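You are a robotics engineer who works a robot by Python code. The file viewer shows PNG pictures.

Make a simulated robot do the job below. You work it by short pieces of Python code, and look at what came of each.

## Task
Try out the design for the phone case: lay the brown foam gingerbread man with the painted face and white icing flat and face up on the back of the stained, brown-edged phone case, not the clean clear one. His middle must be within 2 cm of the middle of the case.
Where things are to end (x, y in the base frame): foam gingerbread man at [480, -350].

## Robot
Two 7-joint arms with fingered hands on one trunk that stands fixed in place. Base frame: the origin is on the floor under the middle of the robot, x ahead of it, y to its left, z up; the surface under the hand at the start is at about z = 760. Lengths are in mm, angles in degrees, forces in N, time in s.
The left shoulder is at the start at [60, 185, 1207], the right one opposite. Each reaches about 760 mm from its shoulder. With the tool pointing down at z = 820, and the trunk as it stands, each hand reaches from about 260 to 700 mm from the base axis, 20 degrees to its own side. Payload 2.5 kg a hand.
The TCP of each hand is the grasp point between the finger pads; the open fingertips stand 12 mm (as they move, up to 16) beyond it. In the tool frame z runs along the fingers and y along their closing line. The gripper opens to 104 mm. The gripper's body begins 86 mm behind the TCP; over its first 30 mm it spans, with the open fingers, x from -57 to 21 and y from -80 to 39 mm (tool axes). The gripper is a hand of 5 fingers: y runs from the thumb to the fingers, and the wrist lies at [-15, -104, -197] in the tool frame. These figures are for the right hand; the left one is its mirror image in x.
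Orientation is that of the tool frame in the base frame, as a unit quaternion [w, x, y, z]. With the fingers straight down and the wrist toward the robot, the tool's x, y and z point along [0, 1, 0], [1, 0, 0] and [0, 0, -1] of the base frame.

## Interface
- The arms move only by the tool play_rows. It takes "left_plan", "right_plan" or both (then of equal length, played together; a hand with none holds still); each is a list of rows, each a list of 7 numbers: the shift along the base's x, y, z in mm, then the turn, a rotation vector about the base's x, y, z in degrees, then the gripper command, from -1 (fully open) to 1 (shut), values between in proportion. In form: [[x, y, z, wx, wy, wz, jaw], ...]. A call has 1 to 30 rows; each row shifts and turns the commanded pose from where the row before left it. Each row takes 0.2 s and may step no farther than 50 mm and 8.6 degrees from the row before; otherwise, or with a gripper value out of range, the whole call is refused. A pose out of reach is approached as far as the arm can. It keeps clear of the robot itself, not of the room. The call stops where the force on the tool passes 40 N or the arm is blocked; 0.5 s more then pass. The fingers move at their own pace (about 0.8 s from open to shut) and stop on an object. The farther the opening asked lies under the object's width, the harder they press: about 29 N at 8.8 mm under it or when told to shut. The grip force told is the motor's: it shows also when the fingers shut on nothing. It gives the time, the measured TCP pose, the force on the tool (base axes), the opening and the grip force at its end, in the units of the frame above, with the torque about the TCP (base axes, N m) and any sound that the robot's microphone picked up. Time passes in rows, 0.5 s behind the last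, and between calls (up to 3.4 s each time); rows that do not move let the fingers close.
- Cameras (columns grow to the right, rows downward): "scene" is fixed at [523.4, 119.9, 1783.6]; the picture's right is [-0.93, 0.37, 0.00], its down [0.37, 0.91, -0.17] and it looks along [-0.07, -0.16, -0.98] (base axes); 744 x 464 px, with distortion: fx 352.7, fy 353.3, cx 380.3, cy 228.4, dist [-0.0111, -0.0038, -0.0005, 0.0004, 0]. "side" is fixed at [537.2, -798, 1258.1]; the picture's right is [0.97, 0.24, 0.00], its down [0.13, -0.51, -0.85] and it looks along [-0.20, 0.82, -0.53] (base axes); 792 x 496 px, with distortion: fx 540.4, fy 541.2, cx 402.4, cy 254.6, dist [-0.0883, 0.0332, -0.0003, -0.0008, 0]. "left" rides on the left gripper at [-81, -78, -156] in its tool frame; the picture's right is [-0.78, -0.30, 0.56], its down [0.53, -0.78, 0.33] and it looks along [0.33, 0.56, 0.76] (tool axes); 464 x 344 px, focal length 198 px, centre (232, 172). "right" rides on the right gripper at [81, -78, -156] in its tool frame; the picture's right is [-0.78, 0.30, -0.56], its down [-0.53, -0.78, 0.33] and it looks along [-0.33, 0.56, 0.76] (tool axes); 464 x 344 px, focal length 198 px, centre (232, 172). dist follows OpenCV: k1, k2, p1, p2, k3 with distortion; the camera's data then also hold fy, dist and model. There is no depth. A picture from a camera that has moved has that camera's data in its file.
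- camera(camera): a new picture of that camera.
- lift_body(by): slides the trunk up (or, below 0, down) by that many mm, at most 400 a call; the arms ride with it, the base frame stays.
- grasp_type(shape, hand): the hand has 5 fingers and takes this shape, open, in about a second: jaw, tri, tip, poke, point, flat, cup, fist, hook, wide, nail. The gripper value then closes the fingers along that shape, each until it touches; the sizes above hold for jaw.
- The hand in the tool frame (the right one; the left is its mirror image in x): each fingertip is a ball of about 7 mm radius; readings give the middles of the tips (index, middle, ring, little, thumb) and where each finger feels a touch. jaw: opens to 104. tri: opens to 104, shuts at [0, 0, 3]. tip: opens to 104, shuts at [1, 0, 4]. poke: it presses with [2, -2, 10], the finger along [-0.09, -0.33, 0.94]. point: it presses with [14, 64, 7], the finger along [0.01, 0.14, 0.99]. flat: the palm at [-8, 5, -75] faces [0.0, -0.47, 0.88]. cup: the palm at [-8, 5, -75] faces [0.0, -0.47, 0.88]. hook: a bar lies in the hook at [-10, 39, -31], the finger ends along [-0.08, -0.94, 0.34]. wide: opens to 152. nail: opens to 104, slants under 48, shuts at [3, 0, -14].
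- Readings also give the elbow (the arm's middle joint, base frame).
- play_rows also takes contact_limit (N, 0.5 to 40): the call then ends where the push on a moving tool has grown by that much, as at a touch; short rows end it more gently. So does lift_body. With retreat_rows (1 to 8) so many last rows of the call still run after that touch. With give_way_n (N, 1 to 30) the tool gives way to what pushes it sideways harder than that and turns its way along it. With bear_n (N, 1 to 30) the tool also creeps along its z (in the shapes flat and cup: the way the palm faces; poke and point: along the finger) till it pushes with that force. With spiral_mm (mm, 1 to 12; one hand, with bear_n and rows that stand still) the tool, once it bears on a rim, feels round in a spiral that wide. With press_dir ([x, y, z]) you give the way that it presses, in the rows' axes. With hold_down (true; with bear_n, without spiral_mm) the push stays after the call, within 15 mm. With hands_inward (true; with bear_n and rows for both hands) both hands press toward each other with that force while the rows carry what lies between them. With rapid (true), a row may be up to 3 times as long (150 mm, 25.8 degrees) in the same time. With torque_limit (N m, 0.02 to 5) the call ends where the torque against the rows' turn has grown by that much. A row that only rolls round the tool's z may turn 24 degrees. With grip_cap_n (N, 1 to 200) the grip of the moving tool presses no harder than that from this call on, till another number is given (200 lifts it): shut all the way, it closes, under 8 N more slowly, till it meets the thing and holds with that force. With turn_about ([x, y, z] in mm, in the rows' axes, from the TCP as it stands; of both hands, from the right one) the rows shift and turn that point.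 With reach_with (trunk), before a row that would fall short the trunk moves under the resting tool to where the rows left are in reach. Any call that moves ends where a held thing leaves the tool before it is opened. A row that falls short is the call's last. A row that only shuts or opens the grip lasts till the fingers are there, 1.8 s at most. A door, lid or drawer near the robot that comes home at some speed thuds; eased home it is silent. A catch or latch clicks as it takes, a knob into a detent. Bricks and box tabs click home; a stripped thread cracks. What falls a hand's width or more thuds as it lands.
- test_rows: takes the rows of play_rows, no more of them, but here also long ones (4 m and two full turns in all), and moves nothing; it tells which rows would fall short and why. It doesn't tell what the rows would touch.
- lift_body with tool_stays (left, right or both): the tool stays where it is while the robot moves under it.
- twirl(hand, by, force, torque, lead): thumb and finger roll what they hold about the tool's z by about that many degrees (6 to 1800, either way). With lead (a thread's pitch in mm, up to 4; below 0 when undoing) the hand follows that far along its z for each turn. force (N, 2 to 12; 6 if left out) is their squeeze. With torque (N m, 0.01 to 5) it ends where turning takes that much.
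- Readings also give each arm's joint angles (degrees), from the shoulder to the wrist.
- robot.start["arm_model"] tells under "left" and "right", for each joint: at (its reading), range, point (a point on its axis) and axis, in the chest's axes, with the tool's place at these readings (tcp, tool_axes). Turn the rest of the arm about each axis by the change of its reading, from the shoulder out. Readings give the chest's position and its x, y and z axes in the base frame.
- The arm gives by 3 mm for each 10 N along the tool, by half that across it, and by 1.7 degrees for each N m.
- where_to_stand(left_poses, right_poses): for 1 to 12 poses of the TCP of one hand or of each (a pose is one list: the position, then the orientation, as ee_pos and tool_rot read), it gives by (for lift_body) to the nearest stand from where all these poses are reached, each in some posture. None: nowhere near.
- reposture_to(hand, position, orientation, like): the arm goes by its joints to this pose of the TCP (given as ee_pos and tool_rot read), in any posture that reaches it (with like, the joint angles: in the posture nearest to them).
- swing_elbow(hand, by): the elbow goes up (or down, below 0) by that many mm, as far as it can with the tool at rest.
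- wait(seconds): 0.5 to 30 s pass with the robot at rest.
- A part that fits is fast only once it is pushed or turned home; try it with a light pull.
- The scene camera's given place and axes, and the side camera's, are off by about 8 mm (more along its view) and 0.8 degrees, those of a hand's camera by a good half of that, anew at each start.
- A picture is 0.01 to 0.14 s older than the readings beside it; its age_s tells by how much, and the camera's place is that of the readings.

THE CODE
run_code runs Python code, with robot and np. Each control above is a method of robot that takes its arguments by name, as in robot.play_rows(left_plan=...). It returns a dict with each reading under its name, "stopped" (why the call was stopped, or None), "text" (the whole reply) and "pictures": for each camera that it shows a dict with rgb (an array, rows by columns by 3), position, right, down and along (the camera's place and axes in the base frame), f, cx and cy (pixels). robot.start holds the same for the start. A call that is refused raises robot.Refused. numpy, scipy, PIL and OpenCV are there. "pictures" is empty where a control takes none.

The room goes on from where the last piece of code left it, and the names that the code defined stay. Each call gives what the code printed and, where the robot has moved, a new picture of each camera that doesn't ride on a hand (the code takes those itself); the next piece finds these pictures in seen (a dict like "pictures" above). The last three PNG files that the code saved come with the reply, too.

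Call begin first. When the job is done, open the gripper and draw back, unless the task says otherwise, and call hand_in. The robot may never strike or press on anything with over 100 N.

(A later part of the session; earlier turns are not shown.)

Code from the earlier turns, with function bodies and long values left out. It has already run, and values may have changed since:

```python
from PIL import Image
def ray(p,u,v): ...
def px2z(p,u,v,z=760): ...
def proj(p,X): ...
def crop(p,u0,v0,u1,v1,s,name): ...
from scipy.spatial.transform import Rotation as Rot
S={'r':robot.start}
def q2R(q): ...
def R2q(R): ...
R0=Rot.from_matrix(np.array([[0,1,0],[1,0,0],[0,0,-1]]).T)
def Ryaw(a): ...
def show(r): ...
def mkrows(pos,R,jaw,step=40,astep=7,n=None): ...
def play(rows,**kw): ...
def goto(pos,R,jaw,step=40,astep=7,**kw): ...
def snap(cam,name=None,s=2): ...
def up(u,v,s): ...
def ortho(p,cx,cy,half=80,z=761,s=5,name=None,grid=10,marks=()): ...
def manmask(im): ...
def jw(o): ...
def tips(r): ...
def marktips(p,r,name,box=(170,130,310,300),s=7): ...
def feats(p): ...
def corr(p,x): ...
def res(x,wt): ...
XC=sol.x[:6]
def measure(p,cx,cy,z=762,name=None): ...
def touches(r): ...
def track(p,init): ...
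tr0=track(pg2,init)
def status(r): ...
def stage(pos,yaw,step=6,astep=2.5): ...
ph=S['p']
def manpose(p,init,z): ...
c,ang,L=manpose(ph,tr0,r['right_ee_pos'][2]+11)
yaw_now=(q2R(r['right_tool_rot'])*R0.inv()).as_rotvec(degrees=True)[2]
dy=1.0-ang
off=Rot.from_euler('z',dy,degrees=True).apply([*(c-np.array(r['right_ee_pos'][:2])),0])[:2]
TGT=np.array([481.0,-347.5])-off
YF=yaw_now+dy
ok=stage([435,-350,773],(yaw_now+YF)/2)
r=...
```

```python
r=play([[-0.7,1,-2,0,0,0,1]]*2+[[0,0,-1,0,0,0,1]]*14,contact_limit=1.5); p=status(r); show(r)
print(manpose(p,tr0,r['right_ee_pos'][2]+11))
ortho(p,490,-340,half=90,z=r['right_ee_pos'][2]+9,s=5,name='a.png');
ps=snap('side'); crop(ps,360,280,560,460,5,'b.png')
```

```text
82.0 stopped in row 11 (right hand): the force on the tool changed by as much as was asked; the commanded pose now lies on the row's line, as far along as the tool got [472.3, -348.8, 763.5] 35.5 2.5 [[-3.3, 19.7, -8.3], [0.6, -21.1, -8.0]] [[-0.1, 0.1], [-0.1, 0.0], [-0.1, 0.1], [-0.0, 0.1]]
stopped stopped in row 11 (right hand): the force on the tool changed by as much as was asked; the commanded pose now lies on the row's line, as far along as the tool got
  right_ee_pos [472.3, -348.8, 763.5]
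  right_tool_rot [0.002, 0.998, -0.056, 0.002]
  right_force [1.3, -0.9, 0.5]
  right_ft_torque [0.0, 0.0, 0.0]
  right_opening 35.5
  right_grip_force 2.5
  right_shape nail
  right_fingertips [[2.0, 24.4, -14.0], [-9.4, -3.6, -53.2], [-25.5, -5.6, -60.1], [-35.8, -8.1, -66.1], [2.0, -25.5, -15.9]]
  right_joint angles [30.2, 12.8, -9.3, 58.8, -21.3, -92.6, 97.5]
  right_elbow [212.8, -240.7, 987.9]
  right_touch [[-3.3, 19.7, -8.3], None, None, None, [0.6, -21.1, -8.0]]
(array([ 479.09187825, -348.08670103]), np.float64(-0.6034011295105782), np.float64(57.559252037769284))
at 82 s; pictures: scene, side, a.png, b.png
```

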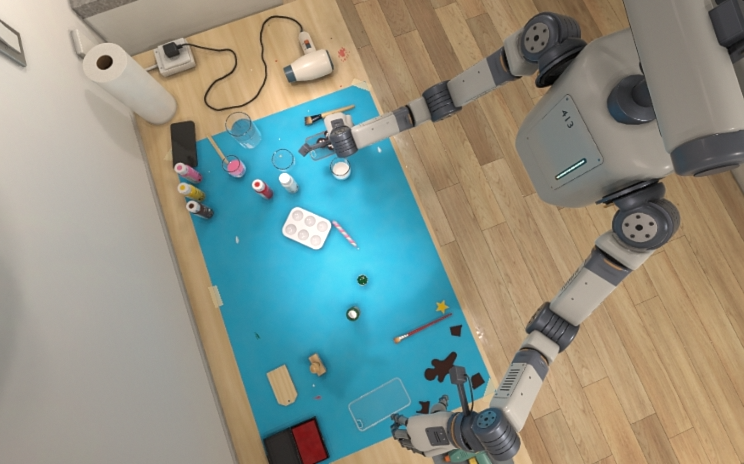

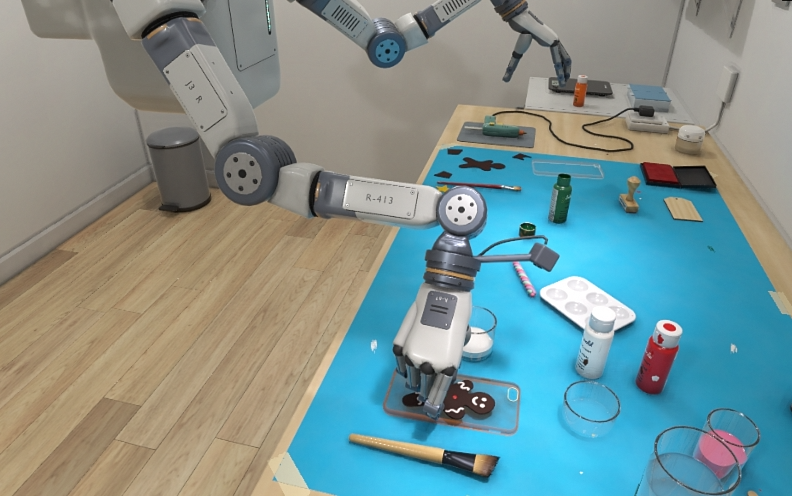

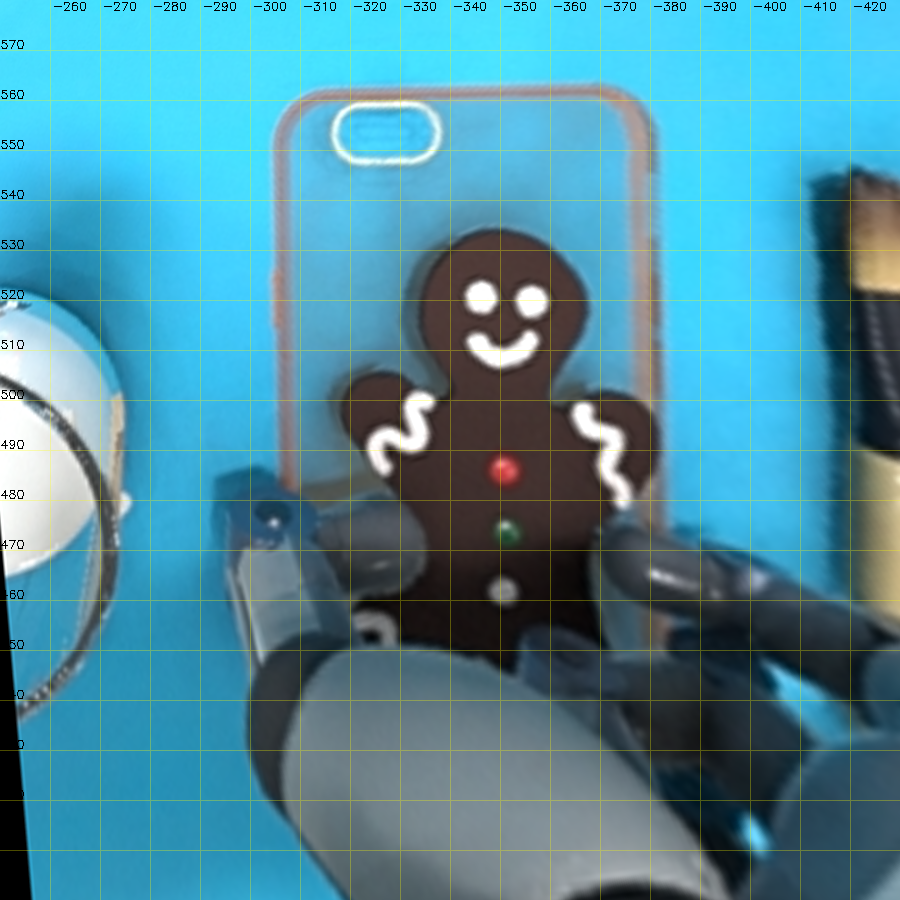

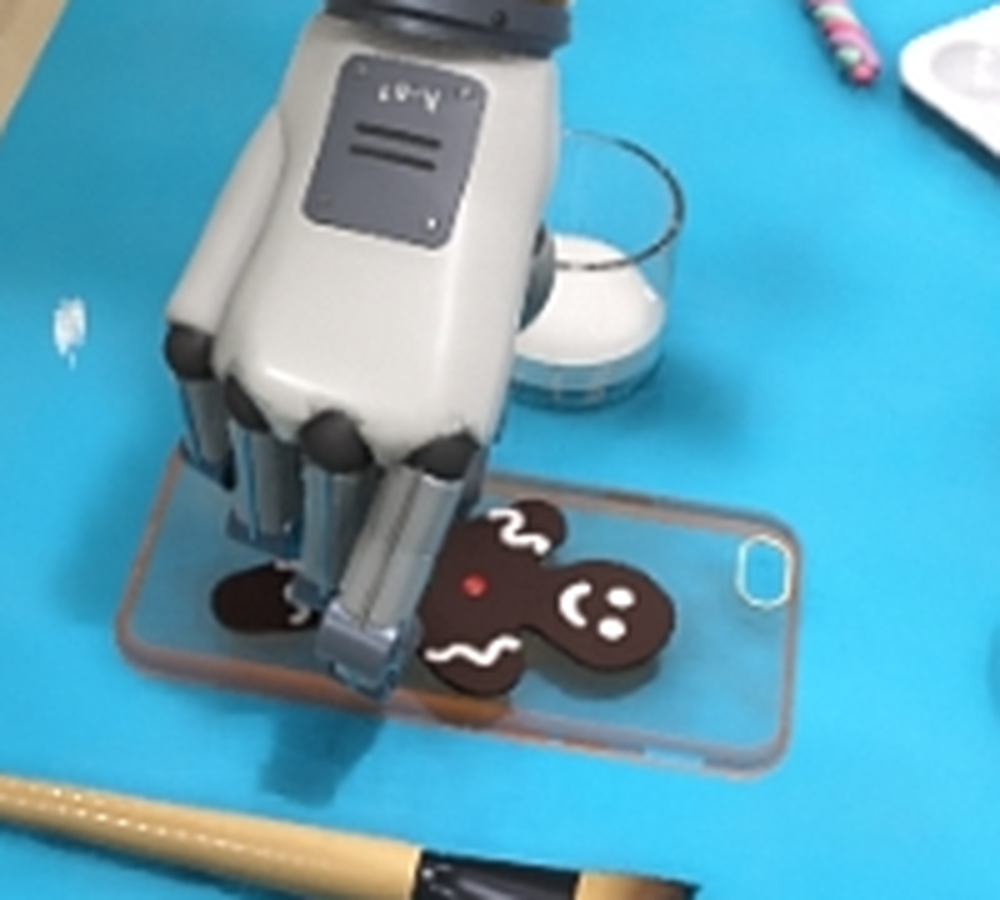

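```python
r=play([[0,0,0.7,0,0,0,jw(38)],[0,0,0.7,0,0,0,jw(41)],[0,0,0.6,0,0,0,jw(44)],[0,0,0,0,0,0,jw(45)],[0,0,0,0,0,0,jw(45)]]); show(r)
p=corr(snap('right'),XC); print(manpose(p,tr0,774.5))
if r['right_opening']>41:
    r=play([[0,0,3,0,0,0,jw(45)]]*4,contact_limit=3); show(r)
p=corr(snap('right','r1.png'),XC)
ps=snap('side'); crop(ps,360,280,560,460,5,'b.png')
```

```text
stopped None
  right_ee_pos [473.3, -347.7, 764.8]
  right_tool_rot [0.003, 0.998, -0.056, 0.002]
  right_force [0.0, -1.0, -0.4]
  right_ft_torque [0.01, -0.02, 0.01]
  right_opening 44.8
  right_grip_force 0.1
  right_shape nail
  right_fingertips [[1.1, 29.1, -13.9], [-8.6, -4.5, -47.8], [-24.6, -7.2, -55.8], [-36.6, -8.5, -62.0], [0.5, -29.3, -15.0]]
  right_joint angles [30.2, 12.8, -9.3, 59.0, -21.3, -92.8, 97.4]
  right_elbow [212.8, -240.7, 987.9]
(array([ 481.06096249, -346.94795228]), np.float64(-0.5493107024364563), np.float64(57.282210865540776))
stopped None
  right_ee_pos [473.1, -347.9, 778.2]
  right_tool_rot [0.003, 0.998, -0.056, 0.002]
  right_force [-0.7, -0.9, 0.0]
  right_ft_torque [-0.01, -0.02, 0.01]
  right_opening 44.8
  right_grip_force 0.2
  right_shape nail
  right_fingertips [[1.1, 29.1, -13.9], [-9.3, -4.4, -46.4], [-24.6, -7.2, -55.8], [-36.6, -8.5, -62.0], [0.5, -29.3, -15.0]]
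  right_joint angles [30.0, 13.1, -9.0, 62.2, -21.3, -95.4, 96.0]
  right_elbow [208.2, -243.0, 990.0]
at 85 s; pictures: scene, side, r1.png, b.png
```

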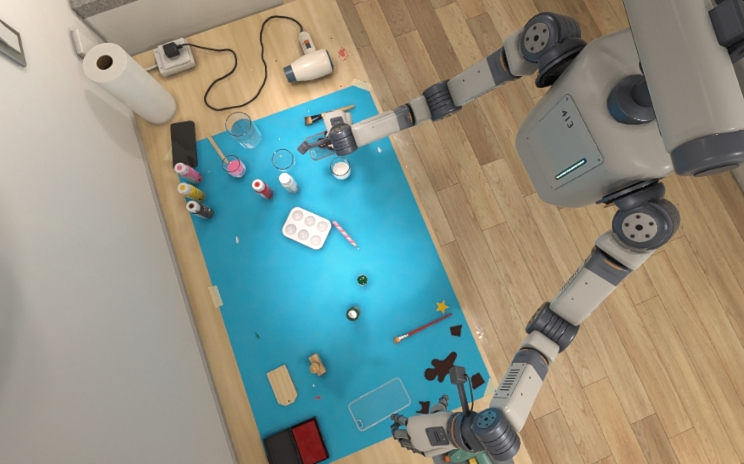

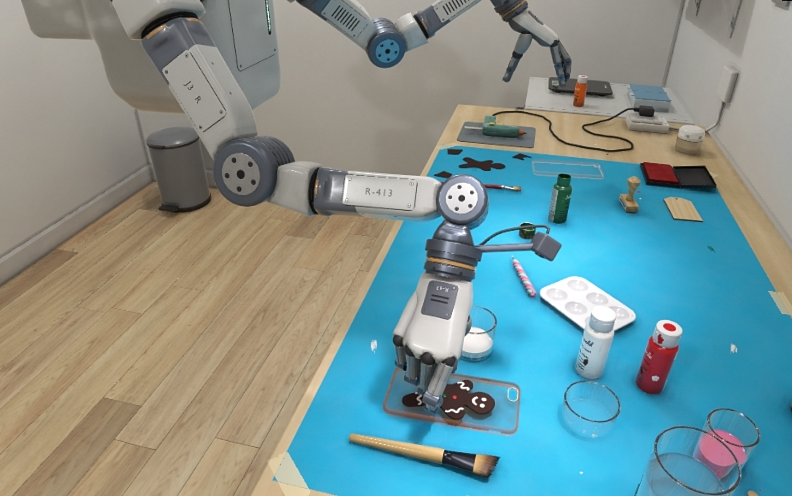

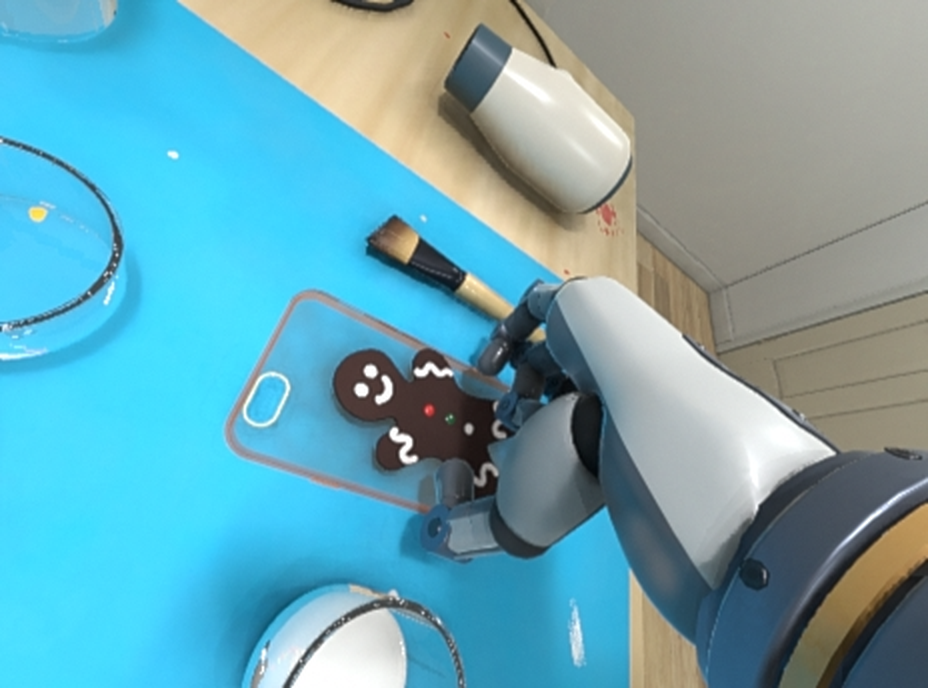

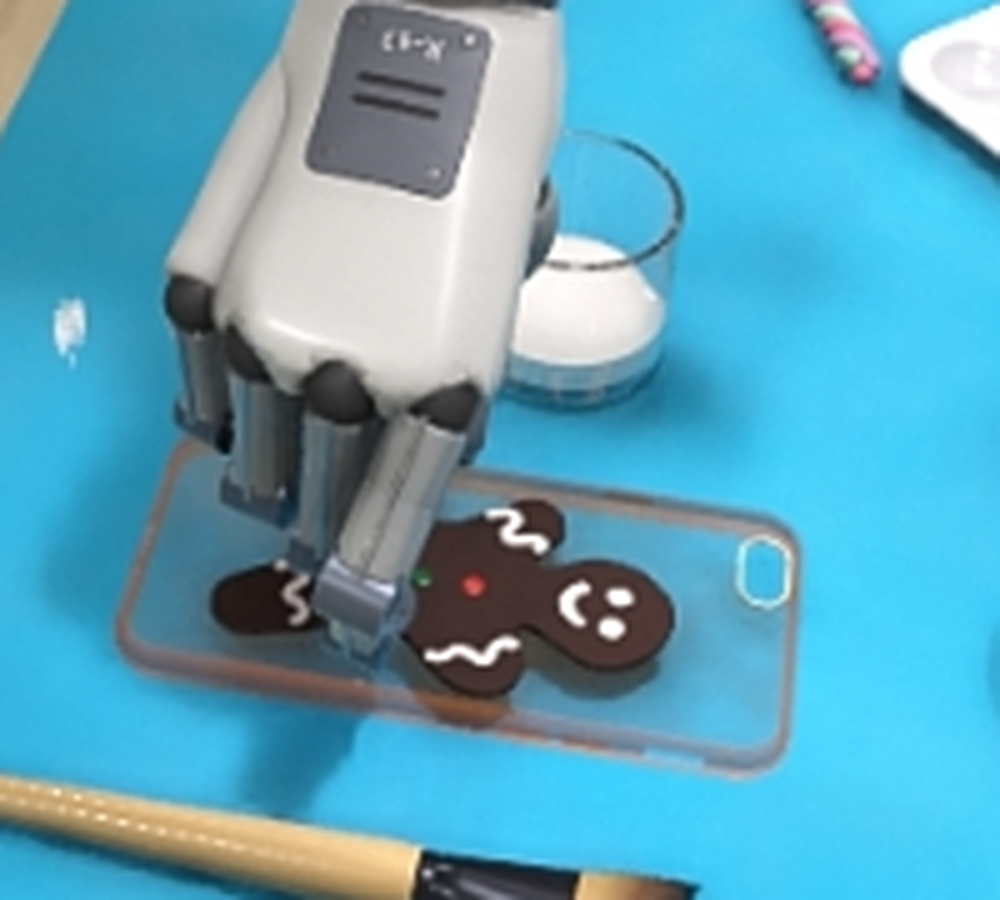

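```python
J=jw(45)
rows=[[0,0,10,0,0,0,J]]*6
print(robot.test_rows(right_plan=rows)['text']); r=play(rows); print(r['stopped'],r['right_ee_pos'])
rows=mkrows([430,-400,890],Ryaw(0),J,20,5)
t=robot.test_rows(right_plan=rows)['text']; print(t)
if t.startswith('every'):
    r=play(rows); r=play([[0,0,0,0,0,0,-1]]*3); show(r)
    pf=corr(snap('right'),XC)
    ortho(pf,482,-346,half=95,z=772,s=5,name='a.png')
    mm=measure(pf,482,-347,z=773)
    r=goto([365,-400,990],R0,-1,step=25); print(r['stopped'],r['right_ee_pos'])
    r=robot.wait(seconds=2); S['r']=r
    ps=snap('side'); crop(ps,360,280,560,460,5,'b.png')
    pc=snap('scene'); crop(pc,290,100,380,190,10,'c.png')
```

```text
every row is in reach
right fingertips at the last pose, as now bent (base frame): [[471.0, -377.0, 851.0], [464.0, -343.0, 884.0], [449.0, -338.0, 893.0], [438.0, -336.0, 899.0], [477.0, -318.0, 852.0]]
None [471.6, -348.7, 837.3]
every row is in reach
right fingertips at the last pose, as now bent (base frame): [[460.0, -399.0, 903.0], [427.0, -409.0, 936.0], [424.0, -425.0, 945.0], [423.0, -436.0, 951.0], [401.0, -399.0, 904.0]]
stopped None
  right_ee_pos [432.0, -399.5, 891.2]
  right_tool_rot [0.002, 0.706, 0.708, 0.0]
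  right_force [-0.4, 0.6, -0.1]
  right_ft_torque [-0.02, 0.0, 0.0]
  right_opening 100.0
  right_grip_force 0.0
  right_shape nail
  right_fingertips [[0.2, 57.2, 3.4], [-9.3, -4.4, -46.4], [-24.6, -7.2, -55.8], [-36.6, -8.5, -62.0], [0.1, -60.0, 1.9]]
  right_joint angles [-4.3, 53.9, 11.1, 99.9, 53.9, -63.3, 1.3]
  right_elbow [68.0, -407.3, 1049.6]
centroid [ 473.5 -347.8] pca 175.2 area 5570.76
None [362.9, -400.9, 988.6]
at 96 s; pictures: scene, side, a.png, b.png, c.png
```

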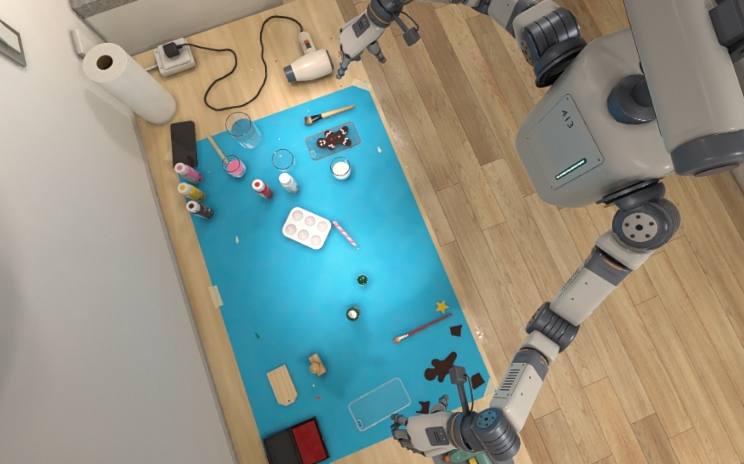

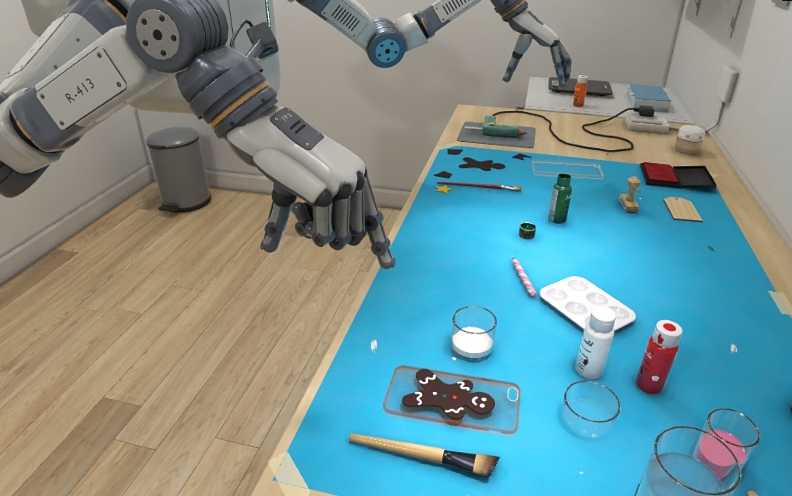

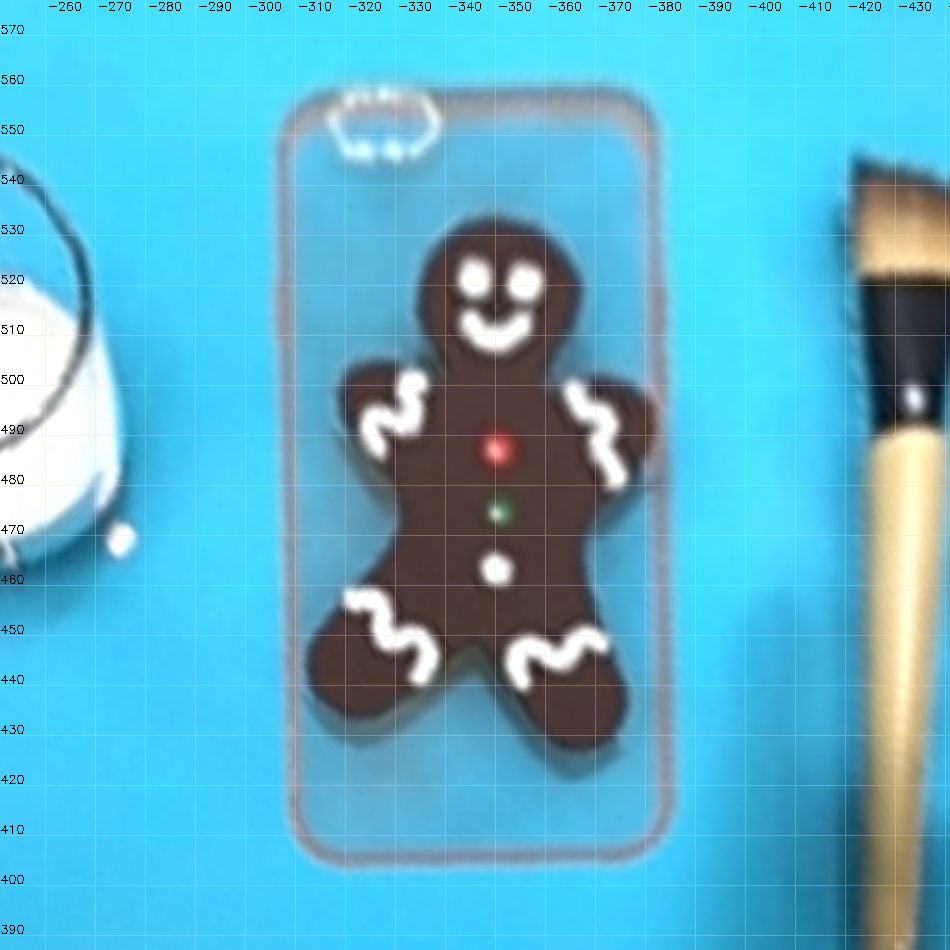

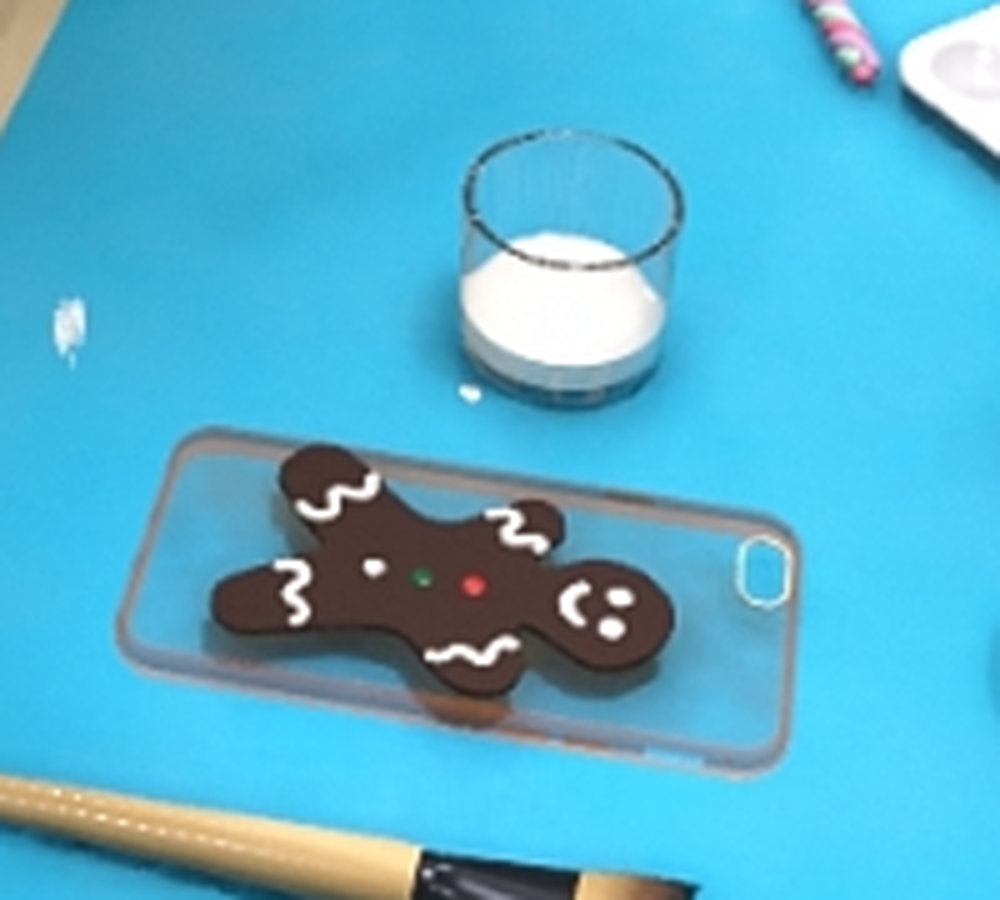

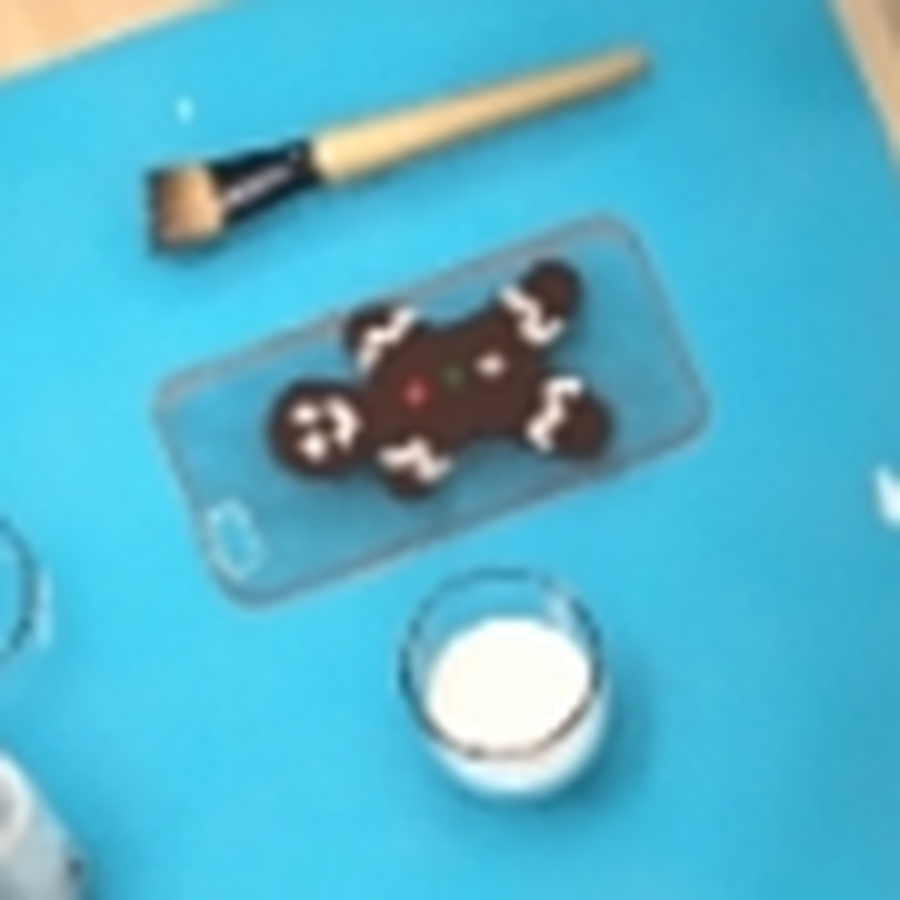

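Request:
hand_in()

```text
Handed in.
```

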